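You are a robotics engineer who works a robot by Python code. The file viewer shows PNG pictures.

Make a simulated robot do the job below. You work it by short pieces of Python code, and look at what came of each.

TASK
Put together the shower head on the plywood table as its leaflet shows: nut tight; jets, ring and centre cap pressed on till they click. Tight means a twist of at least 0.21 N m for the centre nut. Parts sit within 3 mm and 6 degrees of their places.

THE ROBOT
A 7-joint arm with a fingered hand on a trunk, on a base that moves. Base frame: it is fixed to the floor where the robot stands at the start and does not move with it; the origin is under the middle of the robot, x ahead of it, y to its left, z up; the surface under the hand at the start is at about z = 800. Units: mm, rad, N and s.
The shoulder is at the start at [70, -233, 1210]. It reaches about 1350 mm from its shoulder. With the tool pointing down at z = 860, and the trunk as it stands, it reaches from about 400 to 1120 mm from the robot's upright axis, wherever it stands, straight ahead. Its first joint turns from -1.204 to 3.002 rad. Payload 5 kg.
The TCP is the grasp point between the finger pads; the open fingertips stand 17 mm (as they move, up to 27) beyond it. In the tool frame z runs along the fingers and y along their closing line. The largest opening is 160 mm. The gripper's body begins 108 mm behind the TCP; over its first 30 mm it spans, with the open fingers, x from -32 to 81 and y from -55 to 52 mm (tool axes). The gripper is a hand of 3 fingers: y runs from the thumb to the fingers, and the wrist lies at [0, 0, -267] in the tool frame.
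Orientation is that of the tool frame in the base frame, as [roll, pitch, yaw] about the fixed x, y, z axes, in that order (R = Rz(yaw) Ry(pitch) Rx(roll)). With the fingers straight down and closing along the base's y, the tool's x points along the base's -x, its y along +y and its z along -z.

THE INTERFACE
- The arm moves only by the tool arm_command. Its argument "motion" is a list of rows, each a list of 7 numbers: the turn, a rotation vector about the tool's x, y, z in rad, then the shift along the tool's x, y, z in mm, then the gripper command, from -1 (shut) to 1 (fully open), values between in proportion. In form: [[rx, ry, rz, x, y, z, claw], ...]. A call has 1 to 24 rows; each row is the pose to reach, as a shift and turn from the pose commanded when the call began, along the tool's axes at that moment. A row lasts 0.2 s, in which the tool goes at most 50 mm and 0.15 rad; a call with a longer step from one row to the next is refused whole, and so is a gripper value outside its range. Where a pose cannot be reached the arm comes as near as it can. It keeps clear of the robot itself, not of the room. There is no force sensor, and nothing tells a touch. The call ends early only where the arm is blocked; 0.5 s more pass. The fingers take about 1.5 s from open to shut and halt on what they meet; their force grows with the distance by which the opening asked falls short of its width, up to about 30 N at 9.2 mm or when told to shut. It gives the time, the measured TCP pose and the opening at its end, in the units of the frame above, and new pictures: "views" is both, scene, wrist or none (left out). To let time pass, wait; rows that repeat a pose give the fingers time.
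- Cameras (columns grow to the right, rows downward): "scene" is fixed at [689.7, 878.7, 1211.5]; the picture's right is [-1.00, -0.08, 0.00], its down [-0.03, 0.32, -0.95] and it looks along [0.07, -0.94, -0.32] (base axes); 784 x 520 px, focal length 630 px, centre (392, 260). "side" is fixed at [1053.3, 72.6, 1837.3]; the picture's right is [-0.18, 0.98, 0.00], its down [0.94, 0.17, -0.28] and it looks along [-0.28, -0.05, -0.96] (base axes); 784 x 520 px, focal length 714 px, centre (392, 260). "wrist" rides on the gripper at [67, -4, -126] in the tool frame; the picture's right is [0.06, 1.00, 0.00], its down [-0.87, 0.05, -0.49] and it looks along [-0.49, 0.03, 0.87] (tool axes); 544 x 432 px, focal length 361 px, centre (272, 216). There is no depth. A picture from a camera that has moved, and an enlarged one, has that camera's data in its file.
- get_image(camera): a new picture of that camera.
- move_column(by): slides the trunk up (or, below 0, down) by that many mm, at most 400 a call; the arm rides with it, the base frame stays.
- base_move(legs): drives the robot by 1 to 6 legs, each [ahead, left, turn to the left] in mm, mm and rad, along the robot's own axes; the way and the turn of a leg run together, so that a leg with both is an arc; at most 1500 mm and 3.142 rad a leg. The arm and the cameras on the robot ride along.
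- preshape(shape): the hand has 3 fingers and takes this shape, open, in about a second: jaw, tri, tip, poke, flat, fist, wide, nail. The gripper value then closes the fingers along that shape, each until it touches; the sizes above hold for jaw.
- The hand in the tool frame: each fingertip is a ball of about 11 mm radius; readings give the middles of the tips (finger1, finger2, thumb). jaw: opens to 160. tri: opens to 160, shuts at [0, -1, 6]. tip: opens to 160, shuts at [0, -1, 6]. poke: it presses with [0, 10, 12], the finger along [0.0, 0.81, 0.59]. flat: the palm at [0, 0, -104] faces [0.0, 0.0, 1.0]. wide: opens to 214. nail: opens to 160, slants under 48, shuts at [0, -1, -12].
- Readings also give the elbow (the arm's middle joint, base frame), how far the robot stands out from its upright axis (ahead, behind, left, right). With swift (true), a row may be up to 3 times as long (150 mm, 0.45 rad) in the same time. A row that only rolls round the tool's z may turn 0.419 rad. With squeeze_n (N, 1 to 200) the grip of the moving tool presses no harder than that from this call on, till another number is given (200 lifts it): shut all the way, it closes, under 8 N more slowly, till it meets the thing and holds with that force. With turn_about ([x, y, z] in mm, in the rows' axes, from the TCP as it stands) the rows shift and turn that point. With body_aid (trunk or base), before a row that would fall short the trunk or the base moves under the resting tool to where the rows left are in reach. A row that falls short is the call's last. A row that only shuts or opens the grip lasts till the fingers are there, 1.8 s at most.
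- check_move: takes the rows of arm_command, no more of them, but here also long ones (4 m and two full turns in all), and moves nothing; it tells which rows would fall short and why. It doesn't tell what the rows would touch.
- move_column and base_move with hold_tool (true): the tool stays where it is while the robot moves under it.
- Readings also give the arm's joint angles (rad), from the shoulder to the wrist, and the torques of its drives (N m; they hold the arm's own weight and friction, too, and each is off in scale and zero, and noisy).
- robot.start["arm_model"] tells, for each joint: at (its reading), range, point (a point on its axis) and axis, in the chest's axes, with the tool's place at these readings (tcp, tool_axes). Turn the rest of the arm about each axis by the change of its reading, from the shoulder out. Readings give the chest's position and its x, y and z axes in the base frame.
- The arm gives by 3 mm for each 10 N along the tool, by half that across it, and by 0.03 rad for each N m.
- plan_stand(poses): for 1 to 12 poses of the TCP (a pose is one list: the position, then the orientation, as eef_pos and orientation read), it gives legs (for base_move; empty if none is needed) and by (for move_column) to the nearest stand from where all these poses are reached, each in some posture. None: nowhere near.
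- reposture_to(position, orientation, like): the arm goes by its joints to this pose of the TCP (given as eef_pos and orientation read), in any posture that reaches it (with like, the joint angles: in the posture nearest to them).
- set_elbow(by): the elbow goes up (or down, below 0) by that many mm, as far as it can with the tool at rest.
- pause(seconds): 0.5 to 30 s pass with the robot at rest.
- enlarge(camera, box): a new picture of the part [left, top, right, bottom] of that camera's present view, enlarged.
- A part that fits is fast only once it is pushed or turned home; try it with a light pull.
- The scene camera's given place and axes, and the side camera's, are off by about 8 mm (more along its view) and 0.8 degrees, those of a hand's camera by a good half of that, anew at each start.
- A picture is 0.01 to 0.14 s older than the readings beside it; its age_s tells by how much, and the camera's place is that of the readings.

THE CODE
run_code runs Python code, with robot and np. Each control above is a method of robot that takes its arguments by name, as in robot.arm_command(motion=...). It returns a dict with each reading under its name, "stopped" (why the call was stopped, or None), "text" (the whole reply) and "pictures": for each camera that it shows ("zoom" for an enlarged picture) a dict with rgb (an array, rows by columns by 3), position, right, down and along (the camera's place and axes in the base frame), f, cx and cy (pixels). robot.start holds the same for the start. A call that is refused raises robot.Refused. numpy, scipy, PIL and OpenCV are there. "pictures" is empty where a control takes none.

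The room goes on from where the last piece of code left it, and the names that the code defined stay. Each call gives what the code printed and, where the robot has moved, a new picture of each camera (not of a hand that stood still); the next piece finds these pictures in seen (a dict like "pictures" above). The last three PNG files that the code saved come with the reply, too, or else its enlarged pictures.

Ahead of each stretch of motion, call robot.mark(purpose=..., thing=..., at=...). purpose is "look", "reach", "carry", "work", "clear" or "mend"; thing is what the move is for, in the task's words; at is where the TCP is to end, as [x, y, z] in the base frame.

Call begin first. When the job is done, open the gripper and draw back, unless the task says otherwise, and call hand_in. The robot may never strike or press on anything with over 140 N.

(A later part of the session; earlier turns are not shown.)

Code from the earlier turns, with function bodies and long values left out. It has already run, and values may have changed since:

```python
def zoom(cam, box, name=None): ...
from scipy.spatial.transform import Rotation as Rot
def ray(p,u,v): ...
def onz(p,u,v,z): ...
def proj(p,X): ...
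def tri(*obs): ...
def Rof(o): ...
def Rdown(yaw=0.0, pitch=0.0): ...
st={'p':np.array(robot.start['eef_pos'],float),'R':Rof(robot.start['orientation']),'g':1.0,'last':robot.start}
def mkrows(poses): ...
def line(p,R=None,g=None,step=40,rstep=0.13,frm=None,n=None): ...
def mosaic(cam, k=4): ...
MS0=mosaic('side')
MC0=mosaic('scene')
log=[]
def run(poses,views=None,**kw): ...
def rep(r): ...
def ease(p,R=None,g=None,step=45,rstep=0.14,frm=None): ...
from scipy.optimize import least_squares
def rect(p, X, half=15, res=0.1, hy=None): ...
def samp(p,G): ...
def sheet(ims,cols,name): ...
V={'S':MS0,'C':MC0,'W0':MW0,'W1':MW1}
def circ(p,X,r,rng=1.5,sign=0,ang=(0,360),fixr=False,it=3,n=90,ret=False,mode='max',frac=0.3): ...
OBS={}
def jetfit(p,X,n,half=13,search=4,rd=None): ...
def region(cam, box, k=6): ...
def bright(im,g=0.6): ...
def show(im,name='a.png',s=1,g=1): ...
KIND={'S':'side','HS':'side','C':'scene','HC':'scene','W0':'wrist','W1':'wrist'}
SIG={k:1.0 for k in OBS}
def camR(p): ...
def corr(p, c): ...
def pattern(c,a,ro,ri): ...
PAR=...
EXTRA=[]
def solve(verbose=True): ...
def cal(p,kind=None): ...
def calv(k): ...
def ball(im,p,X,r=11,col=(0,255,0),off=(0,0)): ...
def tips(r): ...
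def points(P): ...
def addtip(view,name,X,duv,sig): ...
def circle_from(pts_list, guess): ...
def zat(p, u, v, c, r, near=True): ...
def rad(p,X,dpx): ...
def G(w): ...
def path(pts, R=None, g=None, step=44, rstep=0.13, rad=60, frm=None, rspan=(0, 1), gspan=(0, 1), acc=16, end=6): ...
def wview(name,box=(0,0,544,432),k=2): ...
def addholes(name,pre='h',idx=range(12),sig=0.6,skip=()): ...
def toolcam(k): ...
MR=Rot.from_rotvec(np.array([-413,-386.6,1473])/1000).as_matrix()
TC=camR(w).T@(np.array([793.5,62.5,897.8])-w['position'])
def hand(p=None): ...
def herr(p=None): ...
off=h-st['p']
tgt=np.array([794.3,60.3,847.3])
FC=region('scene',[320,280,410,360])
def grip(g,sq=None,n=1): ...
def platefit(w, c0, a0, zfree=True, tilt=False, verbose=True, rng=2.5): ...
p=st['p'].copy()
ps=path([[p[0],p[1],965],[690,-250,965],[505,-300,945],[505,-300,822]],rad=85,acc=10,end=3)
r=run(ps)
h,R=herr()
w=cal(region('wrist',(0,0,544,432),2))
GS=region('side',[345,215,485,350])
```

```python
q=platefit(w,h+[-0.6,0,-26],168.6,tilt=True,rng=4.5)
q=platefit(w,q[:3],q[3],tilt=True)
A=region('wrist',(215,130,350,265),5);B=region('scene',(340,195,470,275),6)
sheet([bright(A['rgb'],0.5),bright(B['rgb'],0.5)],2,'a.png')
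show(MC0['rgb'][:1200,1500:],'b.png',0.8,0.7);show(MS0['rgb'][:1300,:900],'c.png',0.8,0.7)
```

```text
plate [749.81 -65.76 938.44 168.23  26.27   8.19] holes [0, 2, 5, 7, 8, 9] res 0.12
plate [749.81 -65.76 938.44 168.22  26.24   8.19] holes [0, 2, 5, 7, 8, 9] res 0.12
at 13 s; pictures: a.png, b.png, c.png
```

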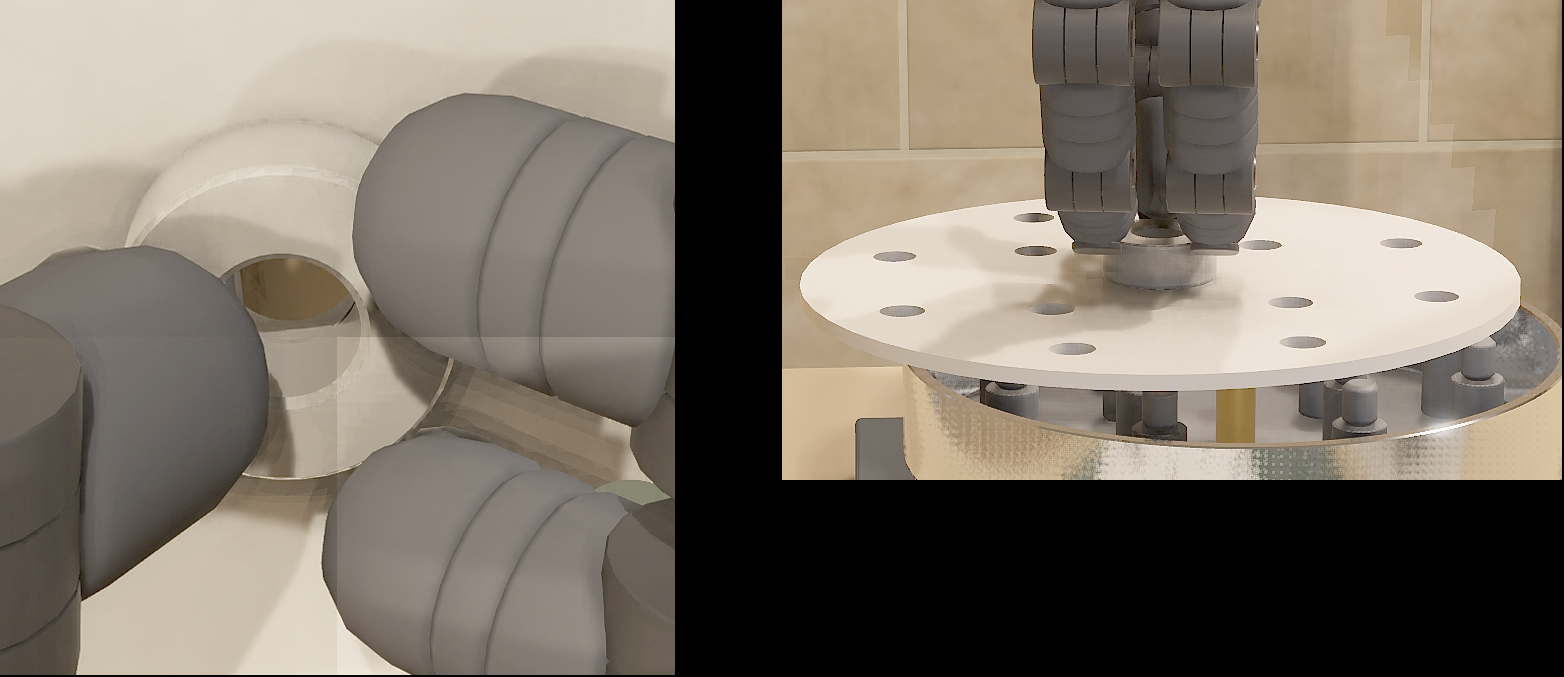

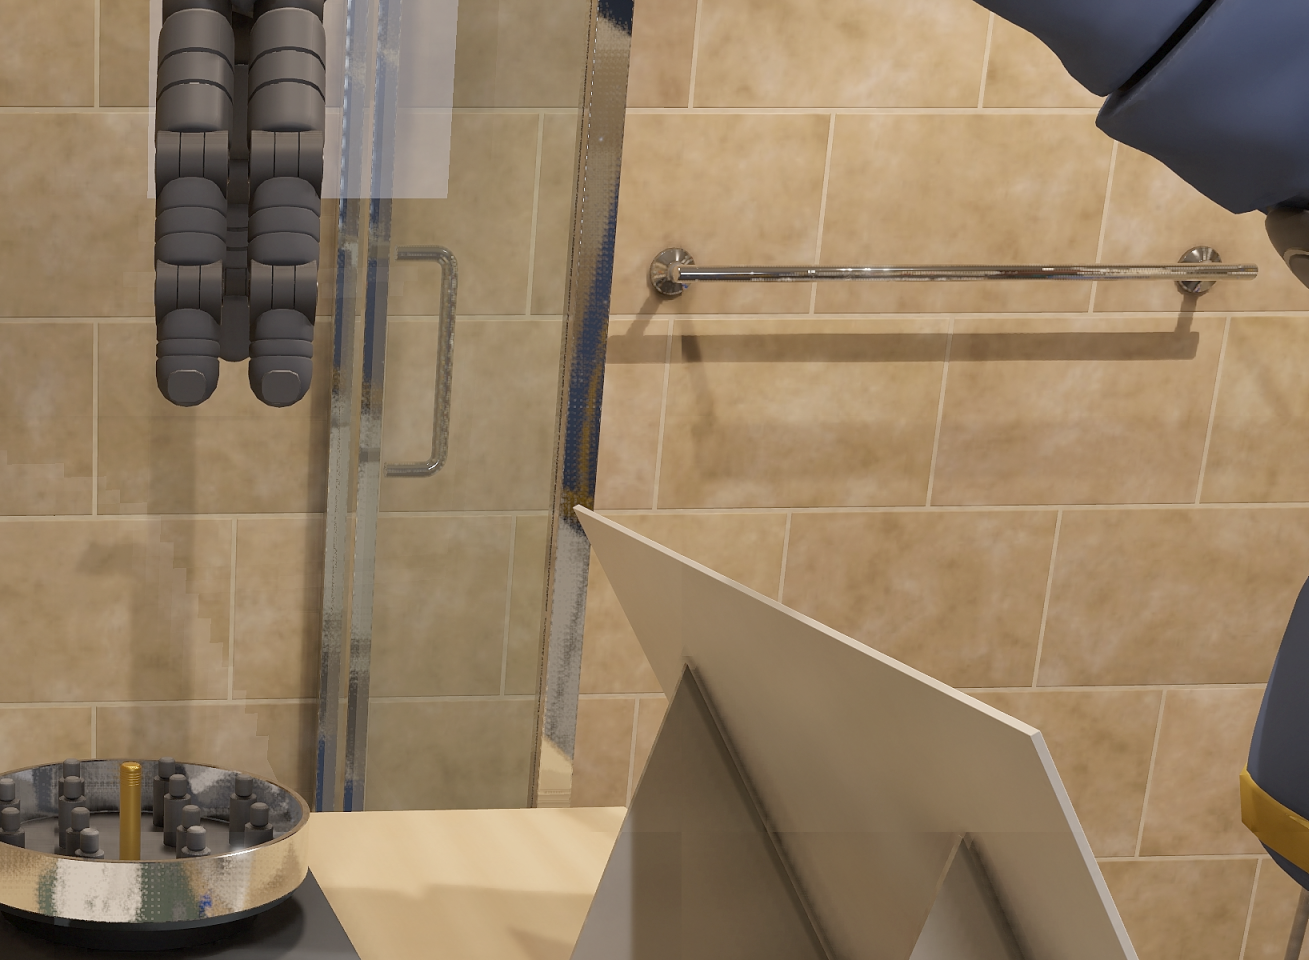

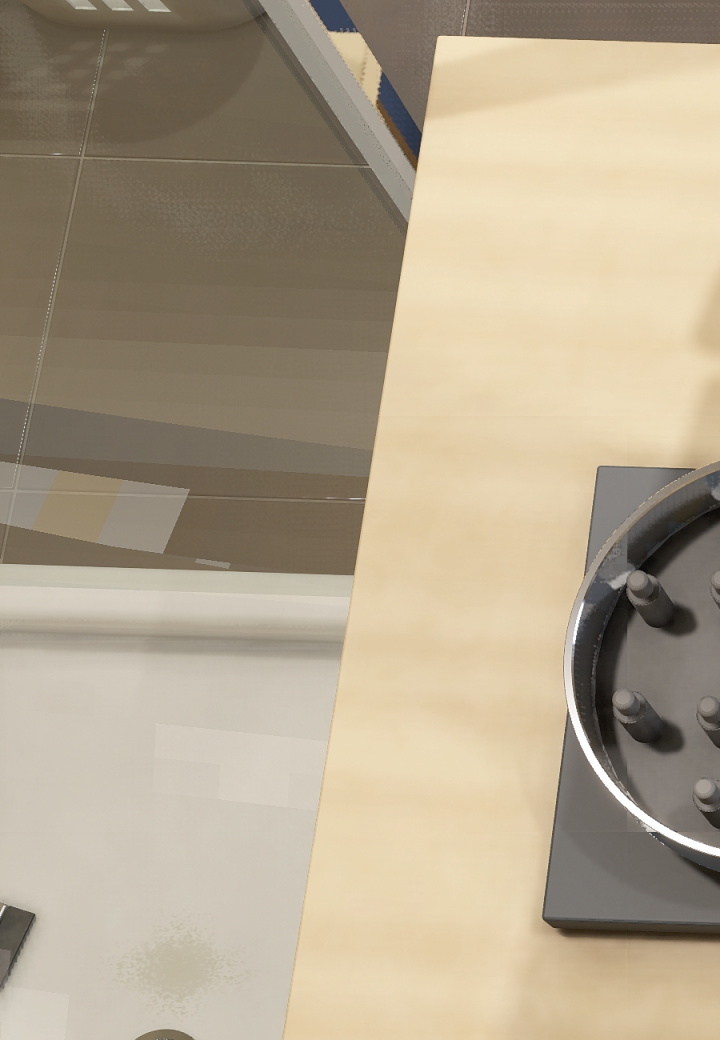

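```python
def vline(obs):
    # upright line from pixel pairs (each picture gives an upright plane)
    A=[];b=[]
    for p,u,v in obs:
        o,d=ray(p,u,v);n=np.array([-d[1],d[0]]);n/=np.linalg.norm(n);A.append(n);b.append(n@o[:2])
    return np.linalg.lstsq(np.array(A),np.array(b),rcond=None)[0]
cS,cC=calv('S'),calv('C')
print('post',vline([(cS,350/.8,100/.8),(cC,1500+575/.8,500/.8)]),vline([(cS,415/.8,160/.8),(cC,1500+595/.8,500/.8)]))
AM=robot.start['arm_model']
def fk(q):
    pts=np.array(AM['point'],float);ax=np.array(AM['axis'],float);tcp=np.array(AM['tcp'],float);Rt=np.array(AM['tool_axes']).T
    for i in range(7):
        R=Rot.from_rotvec(ax[i]/np.linalg.norm(ax[i])*(q[i]-AM['at'][i])).as_matrix();c=pts[i].copy()
        pts[i+1:]=(pts[i+1:]-c)@R.T+c;ax[i+1:]=ax[i+1:]@R.T;tcp=R@(tcp-c)+c;Rt=R@Rt
    return pts,tcp,Rt
def swivel(pts):
    S_,E,Wr=pts[1],pts[3],pts[4];a=(Wr-S_)/np.linalg.norm(Wr-S_);up=np.array([0,0,1.])-a*a[2];up/=np.linalg.norm(up);rt=np.cross(a,up)
    return np.degrees(np.arctan2((E-S_)@rt,(E-S_)@up))
def ik(p,R,chest,sw,q0):
    def f(q):
        pts,t,Rt=fk(q);return np.r_[t+chest-p,200*Rot.from_matrix(Rt@R.T).as_rotvec(),swivel(pts)-sw]
    o=least_squares(f,q0);return o.x,fk(o.x)[0]+chest
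POST=np.array([450,-515.]);GD=np.array([.989,.149])
def glass(E):
    t=max((E[:2]-POST)@GD,0);return np.linalg.norm(E[:2]-POST-t*GD)
for l in log+[(0,0,0,robot.start)]:
    r_=l[3];pts,t,_=fk(r_['joint angles']);print(r_['eef_pos'],round(swivel(pts),1),pts[3]+r_['chest position'],r_['elbow'],round(glass(np.array(r_['elbow']))))
qn=st['last']['joint angles']
for bx,by in ((-40,250),(-50,330)):
    for nm,T in (('aside',[505,-290,822]),('house',[735,-197,900]),('post7',[716,-268,900]),('grey',[845,35,828]),('j0',[623,-55,830]),('j10',[566,333,830])):
        o=[]
        for sw in (35,47,60):
            q,pts=ik(np.array(T,float),Rdown(0),np.array([bx+6,by,1210]),sw,qn);o.append((int(glass(pts[3])),pts[3].round(0).tolist()))
            if sw==47: q47=q
        print(bx,by,nm,o,q47)
```

```text
post [ 448.89 -519.  ] [ 436.27 -514.68]
[344.3, 91.8, 1214.2] 55.2 [ 407.95 -347.42 1643.15] [409.7, -346.9, 1642.7] 173
[793.1, 61.7, 897.8] 53.1 [ 585.66 -284.65 1432.53] [585.5, -284.3, 1429.3] 208
[793.7, 60.0, 849.4] 53.1 [ 598.31 -281.31 1401.65] [600.1, -279.9, 1397.9] 210
[793.7, 60.0, 849.4] 53.1 [ 598.31 -281.31 1401.65] [600.1, -279.9, 1397.9] 210
[749.5, -62.9, 962.4] 55.0 [ 529.09 -407.34 1484.48] [530.1, -405.5, 1481.8] 96
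[683.8, 116.9, 1157.9] 64.7 [ 531.97 -292.82 1527.79] [533.9, -290.6, 1524.7] 209
-40 250 aside [(226, [256.0, -398.0, 1515.0]), (238, [221.0, -449.0, 1460.0]), (261, [189.0, -491.0, 1388.0])] [ 2.6   0.99 -3.12  2.14 -0.83  0.14  0.79]
-40 250 house [(234, [389.0, -288.0, 1518.0]), (189, [380.0, -339.0, 1470.0]), (153, [374.0, -382.0, 1408.0])] [ 2.28  0.72 -2.67  1.73 -0.93  0.42  0.86]
-40 250 post7 [(213, [360.0, -322.0, 1515.0]), (178, [346.0, -370.0, 1468.0]), (153, [336.0, -412.0, 1406.0])] [ 2.33  0.79 -2.75  1.72 -0.93  0.43  0.75]
-40 250 grey [(366, [522.0, -134.0, 1438.0]), (322, [525.0, -177.0, 1396.0]), (286, [527.0, -213.0, 1341.0])] [ 1.98  0.4  -2.4   1.49 -0.93  0.43  1.07]
-40 250 j0 [(264, [419.0, -252.0, 1515.0]), (206, [411.0, -312.0, 1461.0]), (158, [403.0, -363.0, 1390.0])] [ 2.22  0.67 -2.6   2.07 -0.84  0.19  1.21]
-40 250 j10 [(547, [507.0, 48.0, 1509.0]), (492, [537.0, -4.0, 1456.0]), (445, [561.0, -48.0, 1387.0])] [ 2.06  0.09 -2.21  2.01 -0.84  0.21  1.84]
-50 330 aside [(289, [221.0, -339.0, 1503.0]), (297, [183.0, -384.0, 1450.0]), (314, [150.0, -422.0, 1381.0])] [ 2.67  1.03 -3.22  2.01 -0.84  0.2   0.63]
-50 330 house [(290, [366.0, -236.0, 1502.0]), (251, [354.0, -283.0, 1457.0]), (219, [344.0, -322.0, 1397.0])] [ 2.28  0.78 -2.71  1.63 -0.95  0.46  0.71]
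-50 330 post7 [(272, [341.0, -266.0, 1496.0]), (240, [324.0, -310.0, 1452.0]), (217, [312.0, -347.0, 1393.0])] [ 2.33  0.84 -2.79  1.59 -0.96  0.47  0.6 ]
-50 330 grey [(406, [500.0, -96.0, 1432.0]), (365, [499.0, -138.0, 1390.0]), (330, [497.0, -173.0, 1337.0])] [ 1.98  0.48 -2.44  1.45 -0.94  0.44  0.95]
-50 330 j0 [(307, [380.0, -216.0, 1509.0]), (256, [365.0, -273.0, 1456.0]), (217, [351.0, -322.0, 1386.0])] [ 2.26  0.75 -2.69  2.01 -0.85  0.21  1.05]
-50 330 j10 [(562, [493.0, 60.0, 1515.0]), (503, [516.0, 4.0, 1462.0]), (453, [535.0, -44.0, 1391.0])] [ 2.08  0.22 -2.28  2.08 -0.84  0.18  1.74]
at 13 s; pictures: none, as the robot has not moved
```

```python
RNG=np.array(AM['range'])
BT0,BT1,BB0=np.array([518.,-94,1064]),np.array([459.,321,1064]),np.array([352.,-119,803])
uu,vv=np.meshgrid(np.linspace(0,1,43),np.linspace(0,1,31))
BOARD=(BT0+uu[...,None]*(BT1-BT0)+vv[...,None]*(BB0-BT0)).reshape(-1,3)
for a,b in (([478,-15,1004],[538,-5,805]),([440,230,1002],[502,241,805])): BOARD=np.vstack([BOARD,np.linspace(a,b,22)])
def clear(pts,p,R):
    sp=[]
    for a,b,r0,r1 in ((pts[1],pts[3],97,97),(pts[3],pts[4],90,60),(pts[4],pts[5],58,50),(pts[5],p+R@[0,0,-120],48,56),(p+R@[40,0,-130],p+R@[68,0,-128],22,22),
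                      (p+R@[0,45,-100],p+R@[0,75,-50],30,30),(p+R@[0,-45,-100],p+R@[0,-70,-50],20,20)):
        for t in np.linspace(0,1,9): sp.append((a+(b-a)*t,r0+(r1-r0)*t))
    return min(glass(c)-r_ for c,r_ in sp),min(np.linalg.norm(BOARD-c,axis=1).min()-r_ for c,r_ in sp)
def ikb(p,R,base,sw,q0):
    Rb=Rot.from_euler('z',base[2]).as_matrix();c=np.array([base[0],base[1],base[3] if len(base)>3 else 1210])+Rb@[5,-2,0]
    q,pts=ik(Rb.T@(p-c),Rb.T@R,np.zeros(3),sw,q0);return q,pts@Rb.T+c
for base in ((-50,300,0),(-50,300,-0.3),(-40,250,-0.2)):
    for nm,T in (('aside',[505,-245,822]),('house',[735,-197,900]),('post7',[716,-268,900]),('grey',[845,35,828]),('j0',[623,-55,830]),('j6',[585,219,830]),('j10',[566,333,830])):
        o=[]
        for sw in (45,55,70,85):
            T=np.array(T,float);q,pts=ikb(T,Rdown(0),base,sw,qn);m=np.minimum(q-RNG[:,0],RNG[:,1]-q)
            o.append('%d: lim %.2f(j%d) gl %3d bd %3d'%(sw,m.min(),m.argmin()+1,*clear(pts,T,Rdown(0))))
        print(base,'%6s'%nm,' | '.join(o))
```

```text
(-50, 300, 0)  aside 45: lim -0.56(j3) gl 143 bd  80 | 55: lim -0.42(j3) gl 134 bd  80 | 70: lim -0.09(j3) gl 124 bd  80 | 85: lim -0.01(j5) gl 119 bd  80
(-50, 300, 0)  house 45: lim -0.16(j3) gl 137 bd 162 | 55: lim 0.03(j3) gl 109 bd 162 | 70: lim 0.14(j5) gl  81 bd 162 | 85: lim -0.08(j5) gl  66 bd 162
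(-50, 300, 0)  post7 45: lim -0.24(j3) gl 115 bd 198 | 55: lim -0.04(j3) gl 103 bd 198 | 70: lim 0.14(j5) gl  78 bd 198 | 85: lim -0.08(j5) gl  65 bd 198
(-50, 300, 0)   grey 45: lim 0.11(j3) gl 259 bd 192 | 55: lim 0.29(j3) gl 230 bd 172 | 70: lim 0.17(j5) gl 200 bd 135 | 85: lim -0.02(j5) gl 187 bd  93
(-50, 300, 0)     j0 45: lim -0.12(j3) gl 148 bd  52 | 55: lim 0.07(j3) gl 112 bd  52 | 70: lim 0.23(j5) gl  77 bd  52 | 85: lim -0.01(j5) gl  64 bd  52
(-50, 300, 0)     j6 45: lim 0.18(j3) gl 316 bd  40 | 55: lim 0.34(j3) gl 273 bd  40 | 70: lim 0.24(j5) gl 227 bd  40 | 85: lim -0.01(j5) gl 205 bd  40
(-50, 300, 0)    j10 45: lim 0.29(j3) gl 411 bd  57 | 55: lim 0.42(j3) gl 370 bd  57 | 70: lim 0.23(j5) gl 326 bd  57 | 85: lim -0.01(j5) gl 306 bd  57
(-50, 300, -0.3)  aside 45: lim -0.10(j3) gl 157 bd  80 | 55: lim 0.09(j3) gl 146 bd  80 | 70: lim 0.23(j5) gl 133 bd  80 | 85: lim -0.01(j5) gl 125 bd  80
(-50, 300, -0.3)  house 45: lim 0.12(j3) gl 168 bd 162 | 55: lim 0.30(j3) gl 143 bd 162 | 70: lim 0.11(j5) gl 118 bd 162 | 85: lim -0.09(j5) gl 105 bd 162
(-50, 300, -0.3)  post7 45: lim 0.08(j3) gl 115 bd 198 | 55: lim 0.26(j3) gl 115 bd 198 | 70: lim 0.11(j5) gl 105 bd 198 | 85: lim -0.09(j5) gl  91 bd 198
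(-50, 300, -0.3)   grey 45: lim 0.24(j3) gl 303 bd 162 | 55: lim 0.33(j5) gl 281 bd 144 | 70: lim 0.13(j5) gl 260 bd 107 | 85: lim -0.03(j5) gl 251 bd  68
(-50, 300, -0.3)     j0 45: lim 0.14(j3) gl 177 bd  52 | 55: lim 0.30(j3) gl 145 bd  52 | 70: lim 0.22(j5) gl 113 bd  52 | 85: lim -0.01(j5) gl 101 bd  52
(-50, 300, -0.3)     j6 45: lim 0.34(j3) gl 331 bd  40 | 55: lim 0.47(j3) gl 291 bd  40 | 70: lim 0.23(j5) gl 248 bd  40 | 85: lim -0.01(j5) gl 228 bd  40
(-50, 300, -0.3)    j10 45: lim 0.27(j2) gl 419 bd  57 | 55: lim 0.33(j2) gl 381 bd  57 | 70: lim 0.22(j5) gl 341 bd  57 | 85: lim -0.01(j5) gl 322 bd  57
(-40, 250, -0.2)  aside 45: lim -0.18(j3) gl 120 bd  80 | 55: lim 0.00(j3) gl 109 bd  80 | 70: lim 0.24(j5) gl 100 bd  80 | 85: lim -0.01(j5) gl  95 bd  80
(-40, 250, -0.2)  house 45: lim 0.07(j3) gl 116 bd 162 | 55: lim 0.25(j3) gl  88 bd 162 | 70: lim 0.14(j5) gl  59 bd 162 | 85: lim -0.08(j5) gl  45 bd 162
(-40, 250, -0.2)  post7 45: lim 0.01(j3) gl 101 bd 198 | 55: lim 0.20(j3) gl  80 bd 198 | 70: lim 0.13(j5) gl  55 bd 198 | 85: lim -0.08(j5) gl  41 bd 198
(-40, 250, -0.2)   grey 45: lim 0.22(j3) gl 257 bd 179 | 55: lim 0.37(j5) gl 231 bd 160 | 70: lim 0.15(j5) gl 205 bd 126 | 85: lim -0.03(j5) gl 194 bd  88
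(-40, 250, -0.2)     j0 45: lim 0.11(j3) gl 133 bd  52 | 55: lim 0.27(j3) gl  96 bd  52 | 70: lim 0.23(j5) gl  58 bd  52 | 85: lim -0.01(j5) gl  44 bd  52
(-40, 250, -0.2)     j6 45: lim 0.33(j3) gl 312 bd  40 | 55: lim 0.46(j3) gl 272 bd  40 | 70: lim 0.23(j5) gl 228 bd  40 | 85: lim -0.01(j5) gl 208 bd  40
(-40, 250, -0.2)    j10 45: lim 0.29(j2) gl 406 bd  57 | 55: lim 0.35(j2) gl 369 bd  57 | 70: lim 0.22(j5) gl 329 bd  57 | 85: lim -0.01(j5) gl 310 bd  57
at 13 s; pictures: none, as the robot has not moved
```

```python
robot.mark(purpose='mend',thing='stand further from the glass wall, face plate held still',at=[750,-63,962])
r=robot.base_move(legs=[[-97,291,-0.25]],hold_tool=True)
st['last']=r;print(r['text'])
def armpts(r):
    pts=fk(r['joint angles'])[0];return pts@np.array(r['chest axes'])+r['chest position'],swivel(pts)
def status(r=None):
    r=r or st['last'];pts,sw=armpts(r)
    print('swivel %.0f'%sw,'elbow',r['elbow'],'clear glass %d board %d'%clear(pts,np.array(r['eef_pos']),Rof(r['orientation'])),'q',r['joint angles'])
status(r);h,R=herr()
```

```text
clock: 20.2
eef_pos: [752.2, -63.1, 961.0]
orientation: [3.137, 0.0, -3.132]
grip_width: 15.7
shape: tri
fingertips: [[14.7, 12.0, 4.1], [-15.1, 12.1, 3.9], [-0.3, -16.2, 1.5]]
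joint angles: [2.124, 0.358, -2.304, 1.529, -1.068, 0.531, 0.862]
joint torques: [42.77, -5.32, 17.28, -9.19, 0.17, 0.56, 0.36]
elbow: [364.6, -225.1, 1470.4]
trunk travel left (down, up): [-601.0, 339.0]
robot x, y, heading: [-61.6, 297.5, -0.246]
stands out: [938.0, 280.0, 280.0, 508.0]
chest position: [-55.0, 292.7, 1209.9]
chest axes: [[0.9703, -0.2417, -0.0053], [0.2418, 0.9703, 0.003], [0.0044, -0.0042, 1.0]]
swivel 50 elbow [364.6, -225.1, 1470.4] clear glass 203 board 148 q [2.124, 0.358, -2.304, 1.529, -1.068, 0.531, 0.862]
hand [753.16 -61.65 962.25] off cmd [ 3.66  1.25 -0.15] rot [4.9  1.05 6.19]
at 20 s; pictures: scene, wrist, side
```

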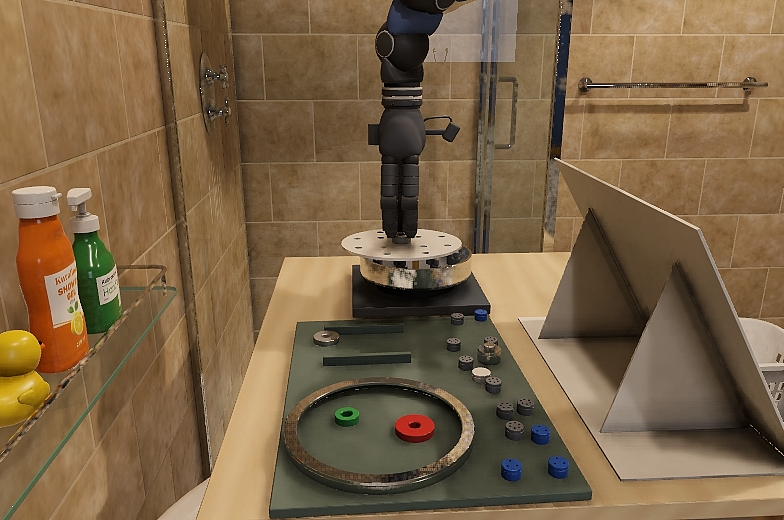

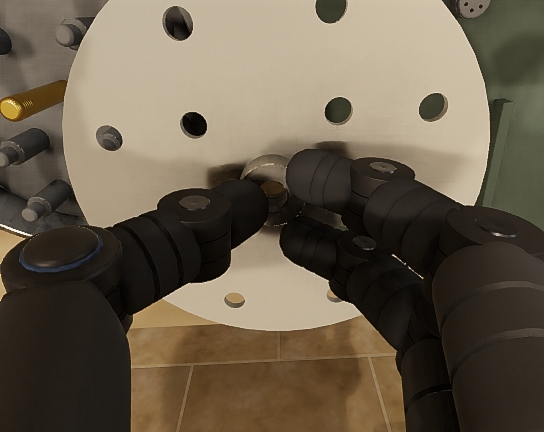

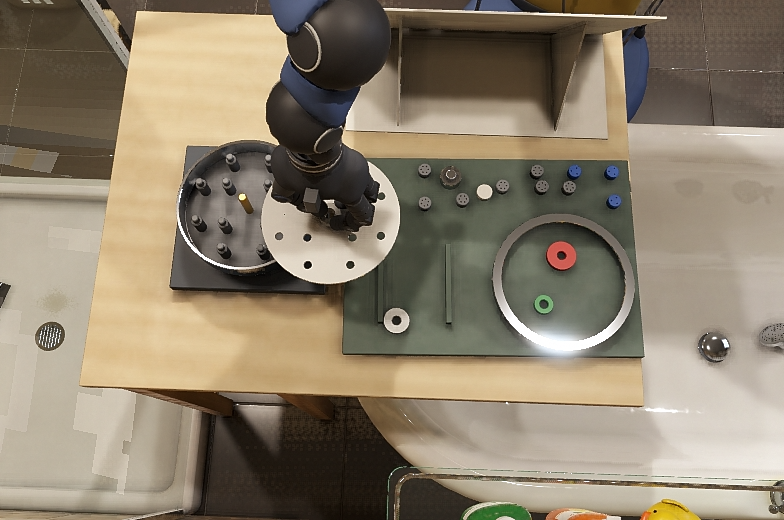

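```python
st['p']=np.array([752.5,-62.5,961.8]);st['R']=Rot.from_rotvec([0.0047,0.0003,0.008]).as_matrix()@Rdown(0)
BASE=(-61.6,297.5,-0.246)
def precheck(ps,sws=(48,58,72),chk=True):
    q=st['last']['joint angles'];o=[]
    for sw in sws:
        m=np.array([clear(ikb(p,R,BASE,sw,q)[1],p,R) for p,R,g in ps[::2]+ps[-1:]]).min(0);o.append(m.round(0).tolist())
    t=robot.check_move(motion=mkrows(ps[:24]))['text'].split('\n')[0] if chk else ''
    print(len(ps),'rows; min clear glass/board',o,t)
    return np.min(o)>15 and (not chk or t.startswith('every row'))
ps=path([[690,-235,960],[505,-250,940],[505,-250,830]],Rdown(0),rad=80,acc=8,end=3,step=32)
if precheck(ps):
    robot.mark(purpose='carry',thing='face plate (aside, to free the grey washer)',at=[505,-250,829])
    r=run(ps);status();h,R=herr();print(r['fingertips'])
    w=cal(region('wrist',(0,0,544,432),2))
    q=platefit(w,h+[-0.6,-1.5,-25.4],168.6,tilt=True,rng=3.5);print(q[:3]-h)
    show(w,'a.png',0.5)
```

```text
18 rows; min clear glass/board [[153.0, 61.0], [140.0, 61.0], [117.0, 61.0]] every row is in reach
t 24.3 pos [505.1, -248.8, 830.4] err [0.1 1.2 0.4] rerr(mrad) [0.59 4.   0.59] w 15.7
swivel 67 elbow [157.2, -454.7, 1344.5] clear glass 134 board 80 q [2.03, 0.949, -2.251, 1.977, -1.201, 0.122, 0.716]
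hand [ 504.86 -249.07  831.13] off cmd [-0.14  0.93  1.13] rot [-1.25  2.86  0.66]
[[14.7, 12.0, 4.1], [-14.7, 12.1, 5.5], [0.6, -15.0, 2.1]]
plate [ 504.22 -250.61  805.65  165.54   -0.46   -0.66] holes [0, 2, 4, 5, 7, 8, 9] res 0.81
[ -0.64  -1.53 -25.48]
at 24 s; pictures: scene, wrist, side, a.png
```

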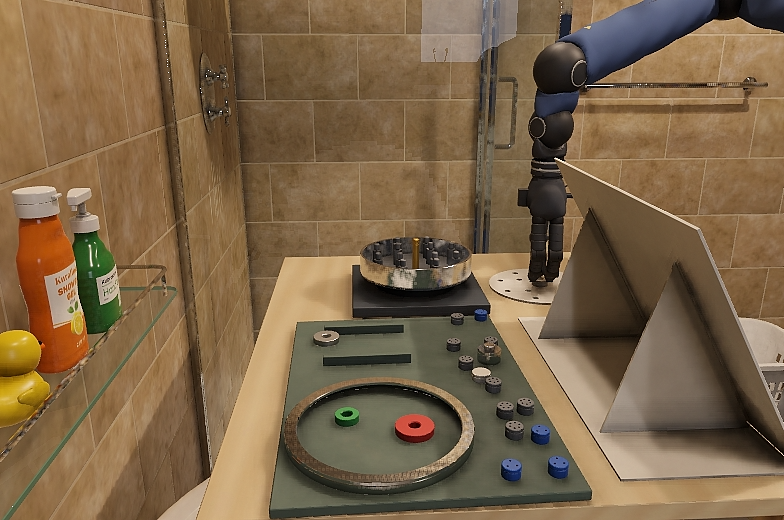

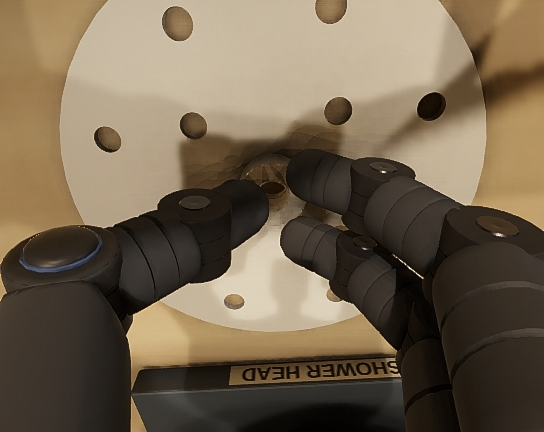

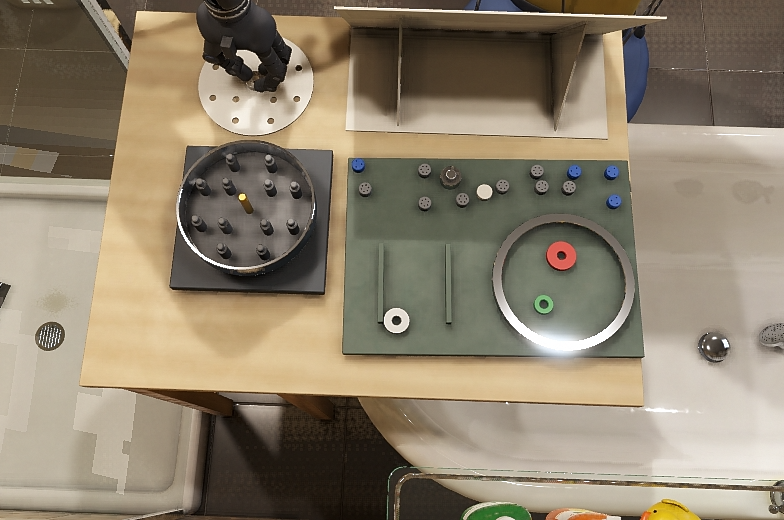

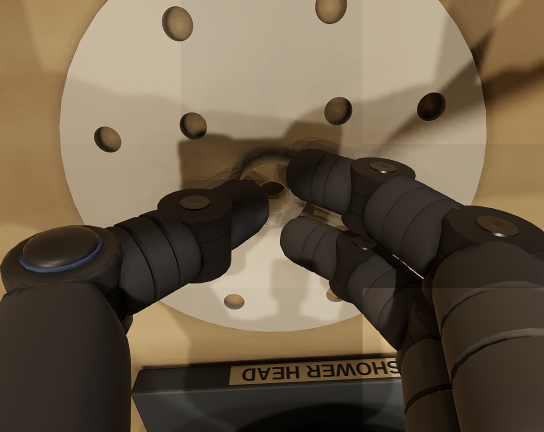

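```python
robot.mark(purpose='clear',thing='face plate',at=[530,-245,935])
p=st['p'].copy()
ps=[(p,st['R'],G(44))]+path([[p[0],p[1],890],[545,-245,945]],g=G(70),frm=(p,st['R'],G(44)),acc=14,end=10,gspan=(0.2,1))
r=run(ps);print(r['fingertips'])
robot.mark(purpose='reach',thing='grey washer',at=[850,36,825])
r=robot.preshape(shape='nail');st['g']=1.0;st['last']=r;print(r['text'])
GS=cal(region('side',[365,290,430,350]));GC=cal(region('scene',[300,315,365,360]))
X0=onz(GS,(396.5-365)*6,(320.5-290)*6,820.5)
for z in (820.5,821.5):
    X0[2]=z
    print([np.r_[c[0],c[1],c[2]] for c in (circ(GS,X0,7.5,2,sign=1,mode='outer'),circ(GS,X0,18.7,2,sign=-1),circ(GC,X0,18.7,2.5),circ(GC,X0,7.5,2,sign=1,mode='outer'))])
sheet([bright(GS['rgb'],.7),bright(GC['rgb'],.7)],2,'a.png')
```

```text
t 26.8 pos [546.3, -244.5, 945.5] err [1.3 0.5 0.5] rerr(mrad) [-1.59 -2.    0.59] w 69.6
[[14.0, 45.1, 5.8], [-14.8, 45.3, 6.3], [0.8, -46.1, 5.6]]
clock: 27.7
eef_pos: [546.2, -244.5, 945.1]
orientation: [-3.14, 0.002, -3.141]
grip_width: 158.8
shape: nail
fingertips: [[14.7, 88.8, 6.2], [-14.9, 89.8, 7.5], [0.7, -90.2, 5.7]]
joint angles: [2.147, 0.894, -2.176, 1.908, -1.326, 0.274, 0.695]
joint torques: [33.14, -15.8, 22.05, -4.01, 0.23, 0.65, 0.64]
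elbow: [166.8, -429.8, 1393.7]
trunk travel left (down, up): [-601.0, 339.0]
robot x, y, heading: [-61.6, 297.4, -0.246]
stands out: [778.0, 280.0, 280.0, 757.0]
chest position: [-56.5, 290.8, 1208.7]
chest axes: [[0.9703, -0.2417, -0.0041], [0.2417, 0.9703, 0.0048], [0.0028, -0.0057, 1.0]]
[array([854.51,  46.49, 820.5 ,   7.47,   0.04]), array([854.51,  46.49, 820.5 ,  18.57,   0.04]), array([854.58,  46.63, 820.5 ,  19.19,   0.12]), array([854.8 ,  45.64, 820.5 ,   7.55,   0.1 ])]
[array([854.7 ,  46.52, 821.5 ,   7.47,   0.04]), array([854.7 ,  46.52, 821.5 ,  18.55,   0.04]), array([854.28,  47.89, 821.5 ,  18.51,   0.07]), array([854.36,  47.8 , 821.5 ,   7.53,   0.09])]
at 28 s; pictures: scene, wrist, side, a.png
```

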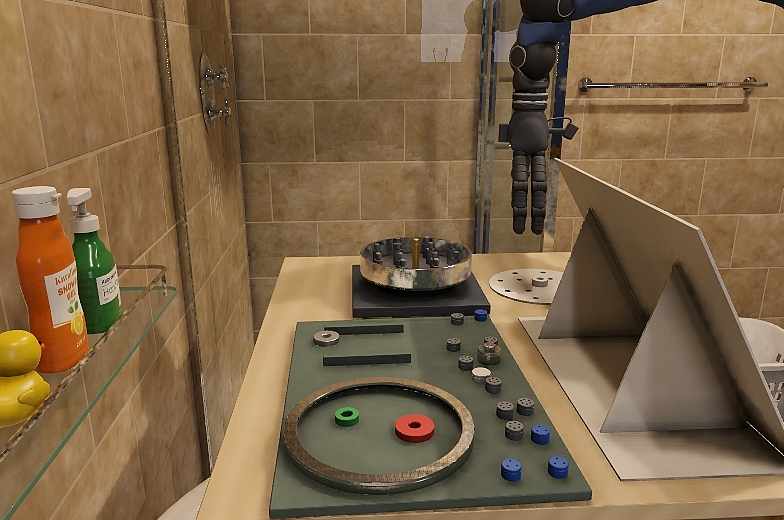

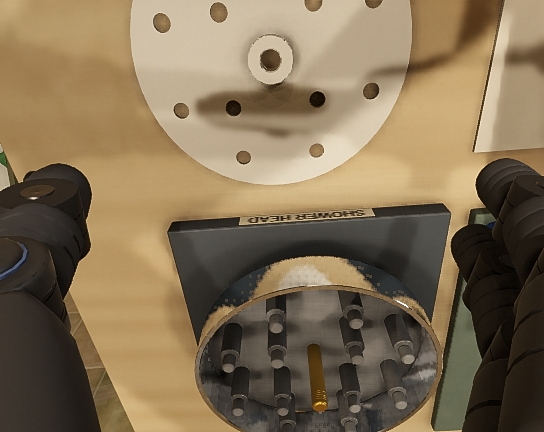

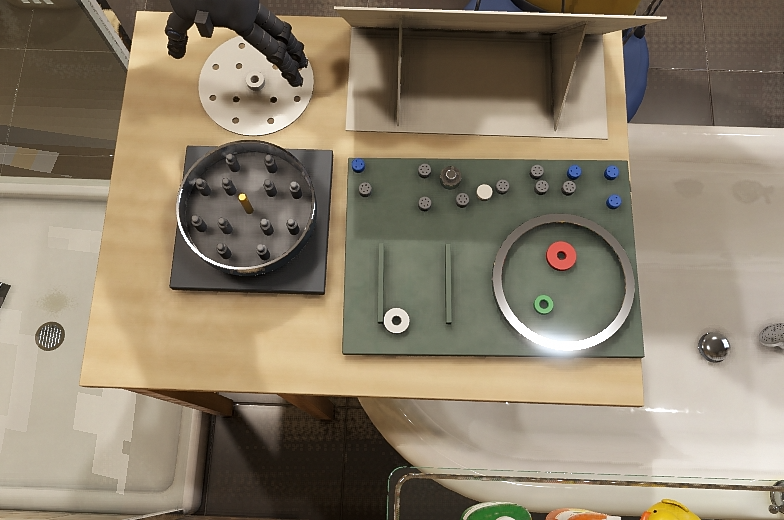

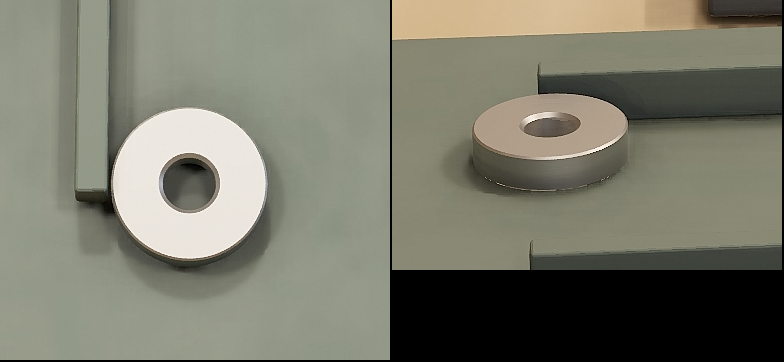

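```python
w=wview('W4',(100,0,460,432),4)
V['S2']=region('side',[190,30,320,140]);KIND['S2']='side'
q=platefit(calv('S2'),[504.5,-250.3,805.3],165.5,zfree=False)
PAR['plate2']=q[:4].copy()
addholes('W4','plate2_');addholes('S2','plate2_')
show(w['rgb'][1000:],'a.png',1,0.6)
ps=path([[740,-170,975],[854.6,46.5,940],[854.6,46.5,872]],Rdown(-80),G(47),rad=90,rspan=(0.12,0.85),gspan=(0,0.8))
if precheck(ps):
    r=run(ps);status();h,R=herr();print(r['fingertips'])
    FC=region('scene',[270,235,390,360],5);show(FC,'b.png',1.5,0.6)
```

```text
plate [ 504.31 -249.91  805.3   165.46    0.     -0.  ] holes [0, 3, 4, 5, 6, 7, 8, 9, 10, 11] res 0.38
W4 [(3, [0.89, -0.94], 5.75), (4, [0.86, -0.81], 5.75), (5, [0.89, -0.7], 5.75), (6, [1.0, -0.65], 5.75), (7, [1.11, -0.67], 5.75), (10, [0.93, -0.85], 5.75), (11, [0.96, -0.72], 5.75)]
S2 [(0, [0.08, 0.0], 5.73), (3, [0.02, -0.1], 5.75), (4, [-0.02, -0.04], 5.73), (5, [-0.05, 0.02], 5.75), (6, [-0.02, 0.05], 5.75), (7, [0.05, 0.04], 5.75), (8, [0.06, 0.02], 5.74), (10, [0.0, -0.06], 5.76), (11, [-0.03, 0.01], 5.74)]
18 rows; min clear glass/board [[166.0, 67.0], [150.0, 67.0], [124.0, 67.0]] every row is in reach
t 32.0 pos [853.4, 47.1, 872.3] err [-1.2  0.6  0.3] rerr(mrad) [-0.37 -3.71 -2.33] w 48.0
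swivel 58 elbow [466.5, -131.7, 1345.3] clear glass 280 board 172 q [1.843, 0.155, -2.1, 1.162, -1.22, 0.429, 2.168]
hand [855.3   45.14 872.06] off cmd [ 0.7  -1.36  0.06] rot [ 1.28 -0.76 -1.6 ]
[[15.1, 34.0, -12.5], [-14.7, 33.5, -12.3], [-0.4, -35.0, -13.0]]
at 32 s; pictures: scene, wrist, side, a.png, b.png
```

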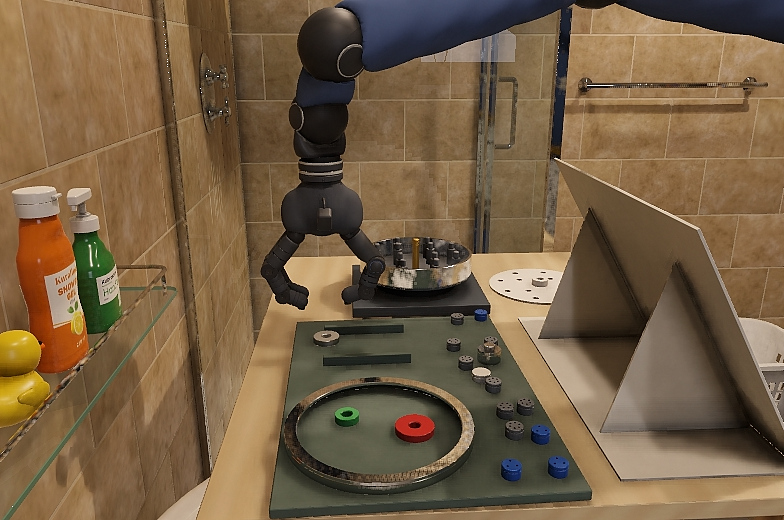

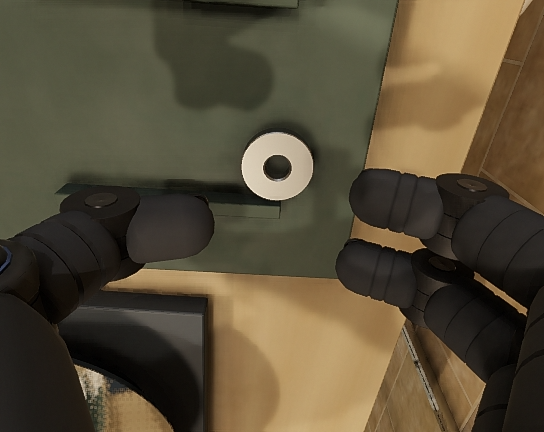

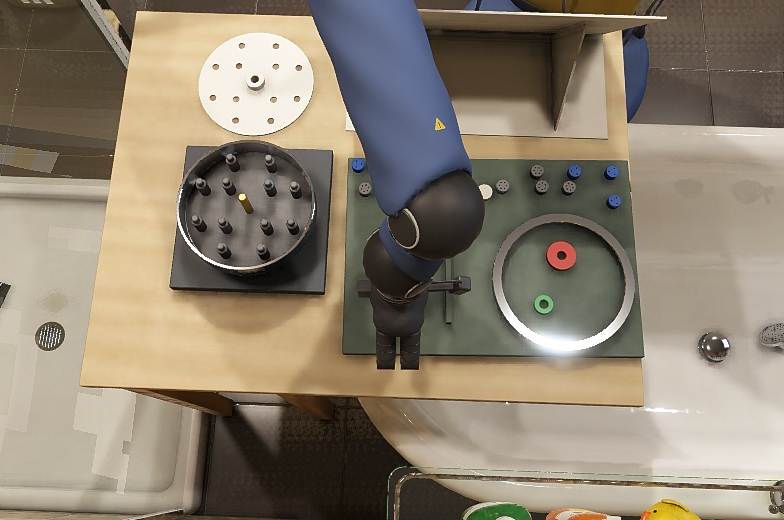

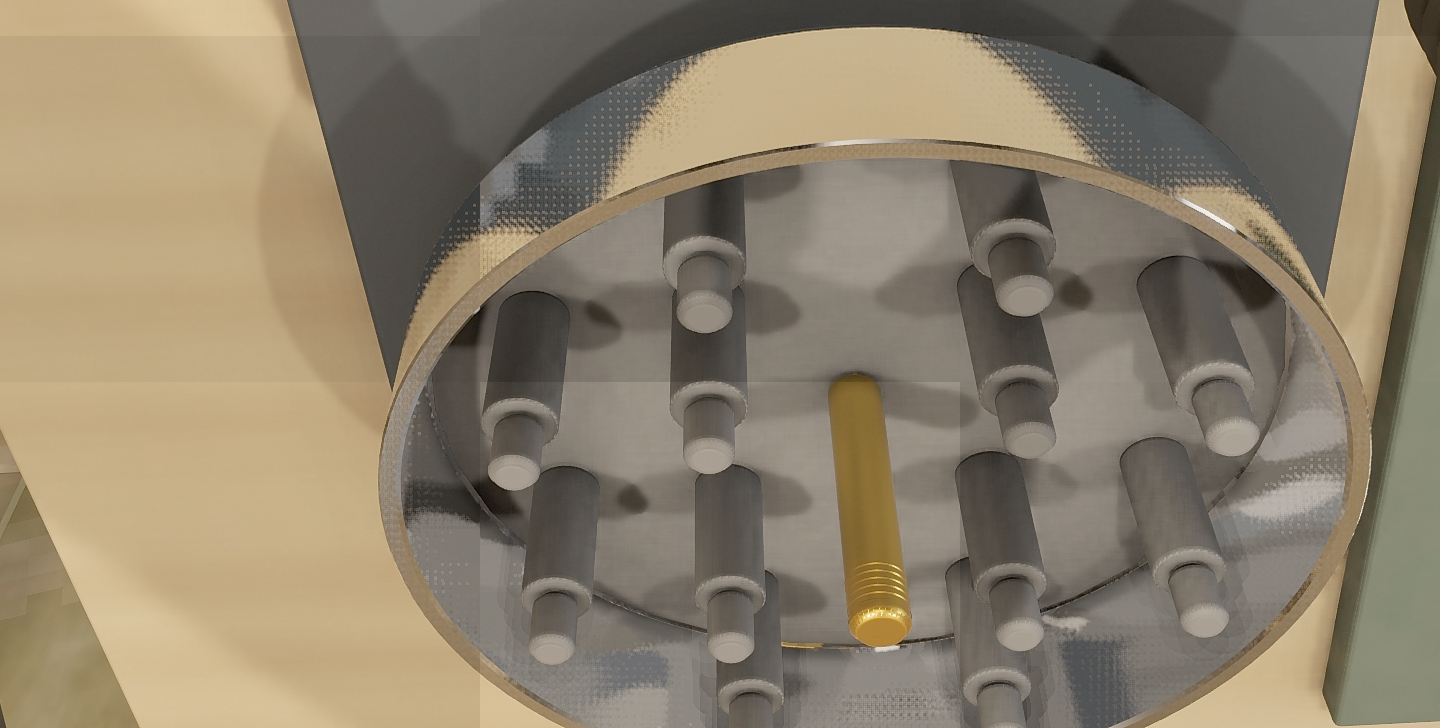

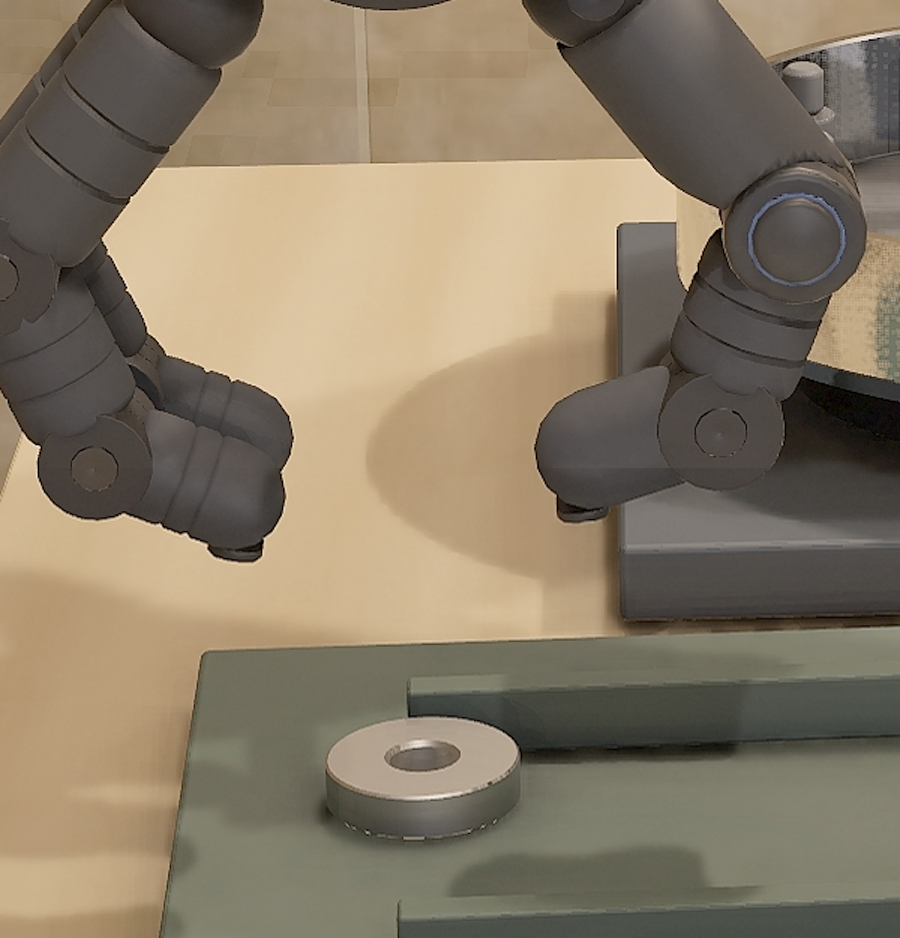

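```python
for n,(u,v) in {'p0':(705,315),'p1':(1024,299),'p2':(1232,438),'p3':(1205,622),'p6':(552,650),'p7':(514,473),'p8':(709,457),'p9':(1029,441),'p10':(1020,635),'p11':(731,648),'stud':(880,631)}.items():
    OBS[('W4',n)]=np.array([u+.5,v+1000.5]);SIG[('W4',n)]=1.2
w=wview('W5',(110,100,450,310),4)
PAR['grey']=np.array([854.6,46.5,820.9])
V['GS']=region('side',[365,290,430,350]) if False else None;V.pop('GS')
un_=lambda p,kind:corr(p,-PAR[kind])
V['GS'],V['GC']=un_(GS,'side'),un_(GC,'scene');KIND['GS'],KIND['GC']='side','scene'
OBS[('GS','grey')]=proj(GS,[854.51,46.49,820.5]);OBS[('GC','grey')]=proj(GC,[854.3,47.85,821.5])
c1=circ(w,PAR['grey'],18.6,3,sign=-1);c2=circ(w,c1[0],7.5,1.5,sign=1,mode='outer');print(c1,c2)
OBS[('W5','grey')]=proj(w,c2[0])
import inspect
VS=np.array([.8,.8,.8,1.2,1.2,1.2])
def solve(verbose=True):
    for k in V:
        if KIND[k]=='wrist' and 'v_'+k not in PAR: PAR['v_'+k]=np.zeros(6)
    keys=list(PAR);sz=np.cumsum([0]+[len(PAR[k]) for k in keys])
    un=lambda x:{k:x[sz[i]:sz[i+1]] for i,k in enumerate(keys)}
    byv={}
    for (v,n) in OBS: byv.setdefault(v,[]).append(n)
    UV={v:np.array([OBS[(v,n)] for n in l]) for v,l in byv.items()};SG={v:np.array([SIG.get((v,n),1.) for n in l])[:,None] for v,l in byv.items()}
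    def f(x,det=False):
        P=un(x);pts=points(P);res=[];D={}
        for v,l in byv.items():
            c=P[KIND[v]]+(P['v_'+v] if KIND[v]=='wrist' else 0)
            e=proj(corr(V[v],c),np.array([pts[n] for n in l]))-UV[v]
            D[v]=e;res.append((e/SG[v]).ravel())
        for k in P:
            if k.startswith('v_'): res.append(P[k]/VS)
        for k in ('side','scene'): res.append(P[k]/np.array([6,6,10,10,10,10.]))
        res.append(P['wrist']/np.array([3.5,3.5,5,6,6,6.]))
        for g in EXTRA: res.append(np.atleast_1d(g(P,pts)))
        return D if det else np.concatenate(res)
    o=least_squares(f,np.concatenate([PAR[k] for k in keys]),loss='soft_l1',f_scale=2,x_scale='jac')
    PAR.update(un(o.x));sd=un(np.sqrt(np.diag(np.linalg.pinv(o.jac.T@o.jac))))
    if verbose:
        for v,e in f(o.x,True).items():
            m=np.linalg.norm(e,axis=1);print(v,'rms %.2f'%np.sqrt((m**2).mean()),'worst',byv[v][m.argmax()],e[m.argmax()],PAR.get('v_'+v,''))
        for k in ('side','scene','wrist','plate','plate2','house','rad','jz','studz','matz','red','green','grey'): print(k,PAR[k],'+-',sd[k])
    return sd
sd=solve()
w=calv('W5');h=w['position']+camR(w)@TC;R=camR(V['W5'])@MR.T;print('hand',h,'off',h-st['p'])
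im=bright(w['rgb'],0.5).copy()
for t_,r_ in (([15,34,-12.3],10),([-15,34,-12.3],10),([0,-35,-12.8],11)): ball(im,w,h+R@t_,r_)
show(im,'a.png')
c=cal(FC);im=bright(c['rgb'],0.5).copy()
for t_,r_ in (([15,34,-12.3],10),([-15,34,-12.3],10),([0,-35,-12.8],11)): ball(im,c,h+R@t_,r_)
show(im[200:450],'b.png',2.5)
```

```text
(array([856.67,  43.93, 820.9 ]), np.float64(18.696941077613115), 0.004659834119825845) (array([856.68,  43.94, 820.9 ]), np.float64(7.5410483026020865), 0.0025048814461454683)
S rms 1.89 worst t0th [ 6.45 -5.54] 
C rms 0.67 worst t0f1 [-0.57  3.14] 
W0 rms 0.55 worst p3 [0.54 1.93] [ 0.06  0.78  0.54 -0.22  0.06 -0.52]
W1 rms 0.11 worst green [-0.13  0.23] [-0.08  0.01  0.08  0.08 -0.13 -0.24]
HS rms 1.14 worst p0 [-0.59 -1.69] 
HC rms 0.75 worst p11 [0.31 1.26] 
W2 rms 0.06 worst h2 [0.03 0.09] [-0.47  0.26 -0.03 -0.15 -0.36  0.28]
W3 rms 0.07 worst h2 [0.13 0.03] [ 1.05  0.57 -0.48 -0.06  0.32  0.03]
W4 rms 0.71 worst p1 [ 0.7  -1.59] [ 0.01 -1.39 -0.06  0.07  0.1   0.36]
S2 rms 0.16 worst plate2_4 [-0.05 -0.27] 
GS rms 0.17 worst grey [-0.17 -0.02] 
GC rms 0.22 worst grey [-0.21 -0.08] 
W5 rms 0.15 worst grey [-0.09 -0.12] [-0.47 -0.63 -0.07  0.26 -0.19 -0.03]
side [  3.35  -0.74 -10.72  -4.65  -2.06  -1.94] +- [1.33 1.5  1.42 1.41 1.15 1.69]
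scene [ 4.06  2.87 -5.1  18.77 -6.46 -0.64] +- [1.52 0.94 1.57 0.75 1.7  1.21]
wrist [-0.64 -2.5  -0.8  -1.1  -5.26 -2.77] +- [0.76 0.78 0.79 0.98 1.25 1.67]
plate [794.23  61.2  829.88 169.24] +- [0.54 0.7  0.91 1.78]
plate2 [ 503.61 -252.02  804.08  166.  ] +- [0.89 0.87 1.   1.85]
house [ 735.3  -198.69  886.28  147.84] +- [0.71 0.75 0.91 2.07]
rad [74.09 43.06] +- [0.12 0.07]
jz [824.85] +- [0.91]
studz [903.04] +- [0.91]
matz [810.94] +- [1.08]
red [712.66 270.74 820.59] +- [0.66 0.83 0.94]
green [791.66 253.77 820.73] +- [0.66 0.82 0.95]
grey [854.65  44.92 821.02] +- [0.58 0.74 0.97]
hand [853.37  45.93 871.76] off [-1.23 -0.57 -0.24]
at 32 s; pictures: a.png, b.png
```

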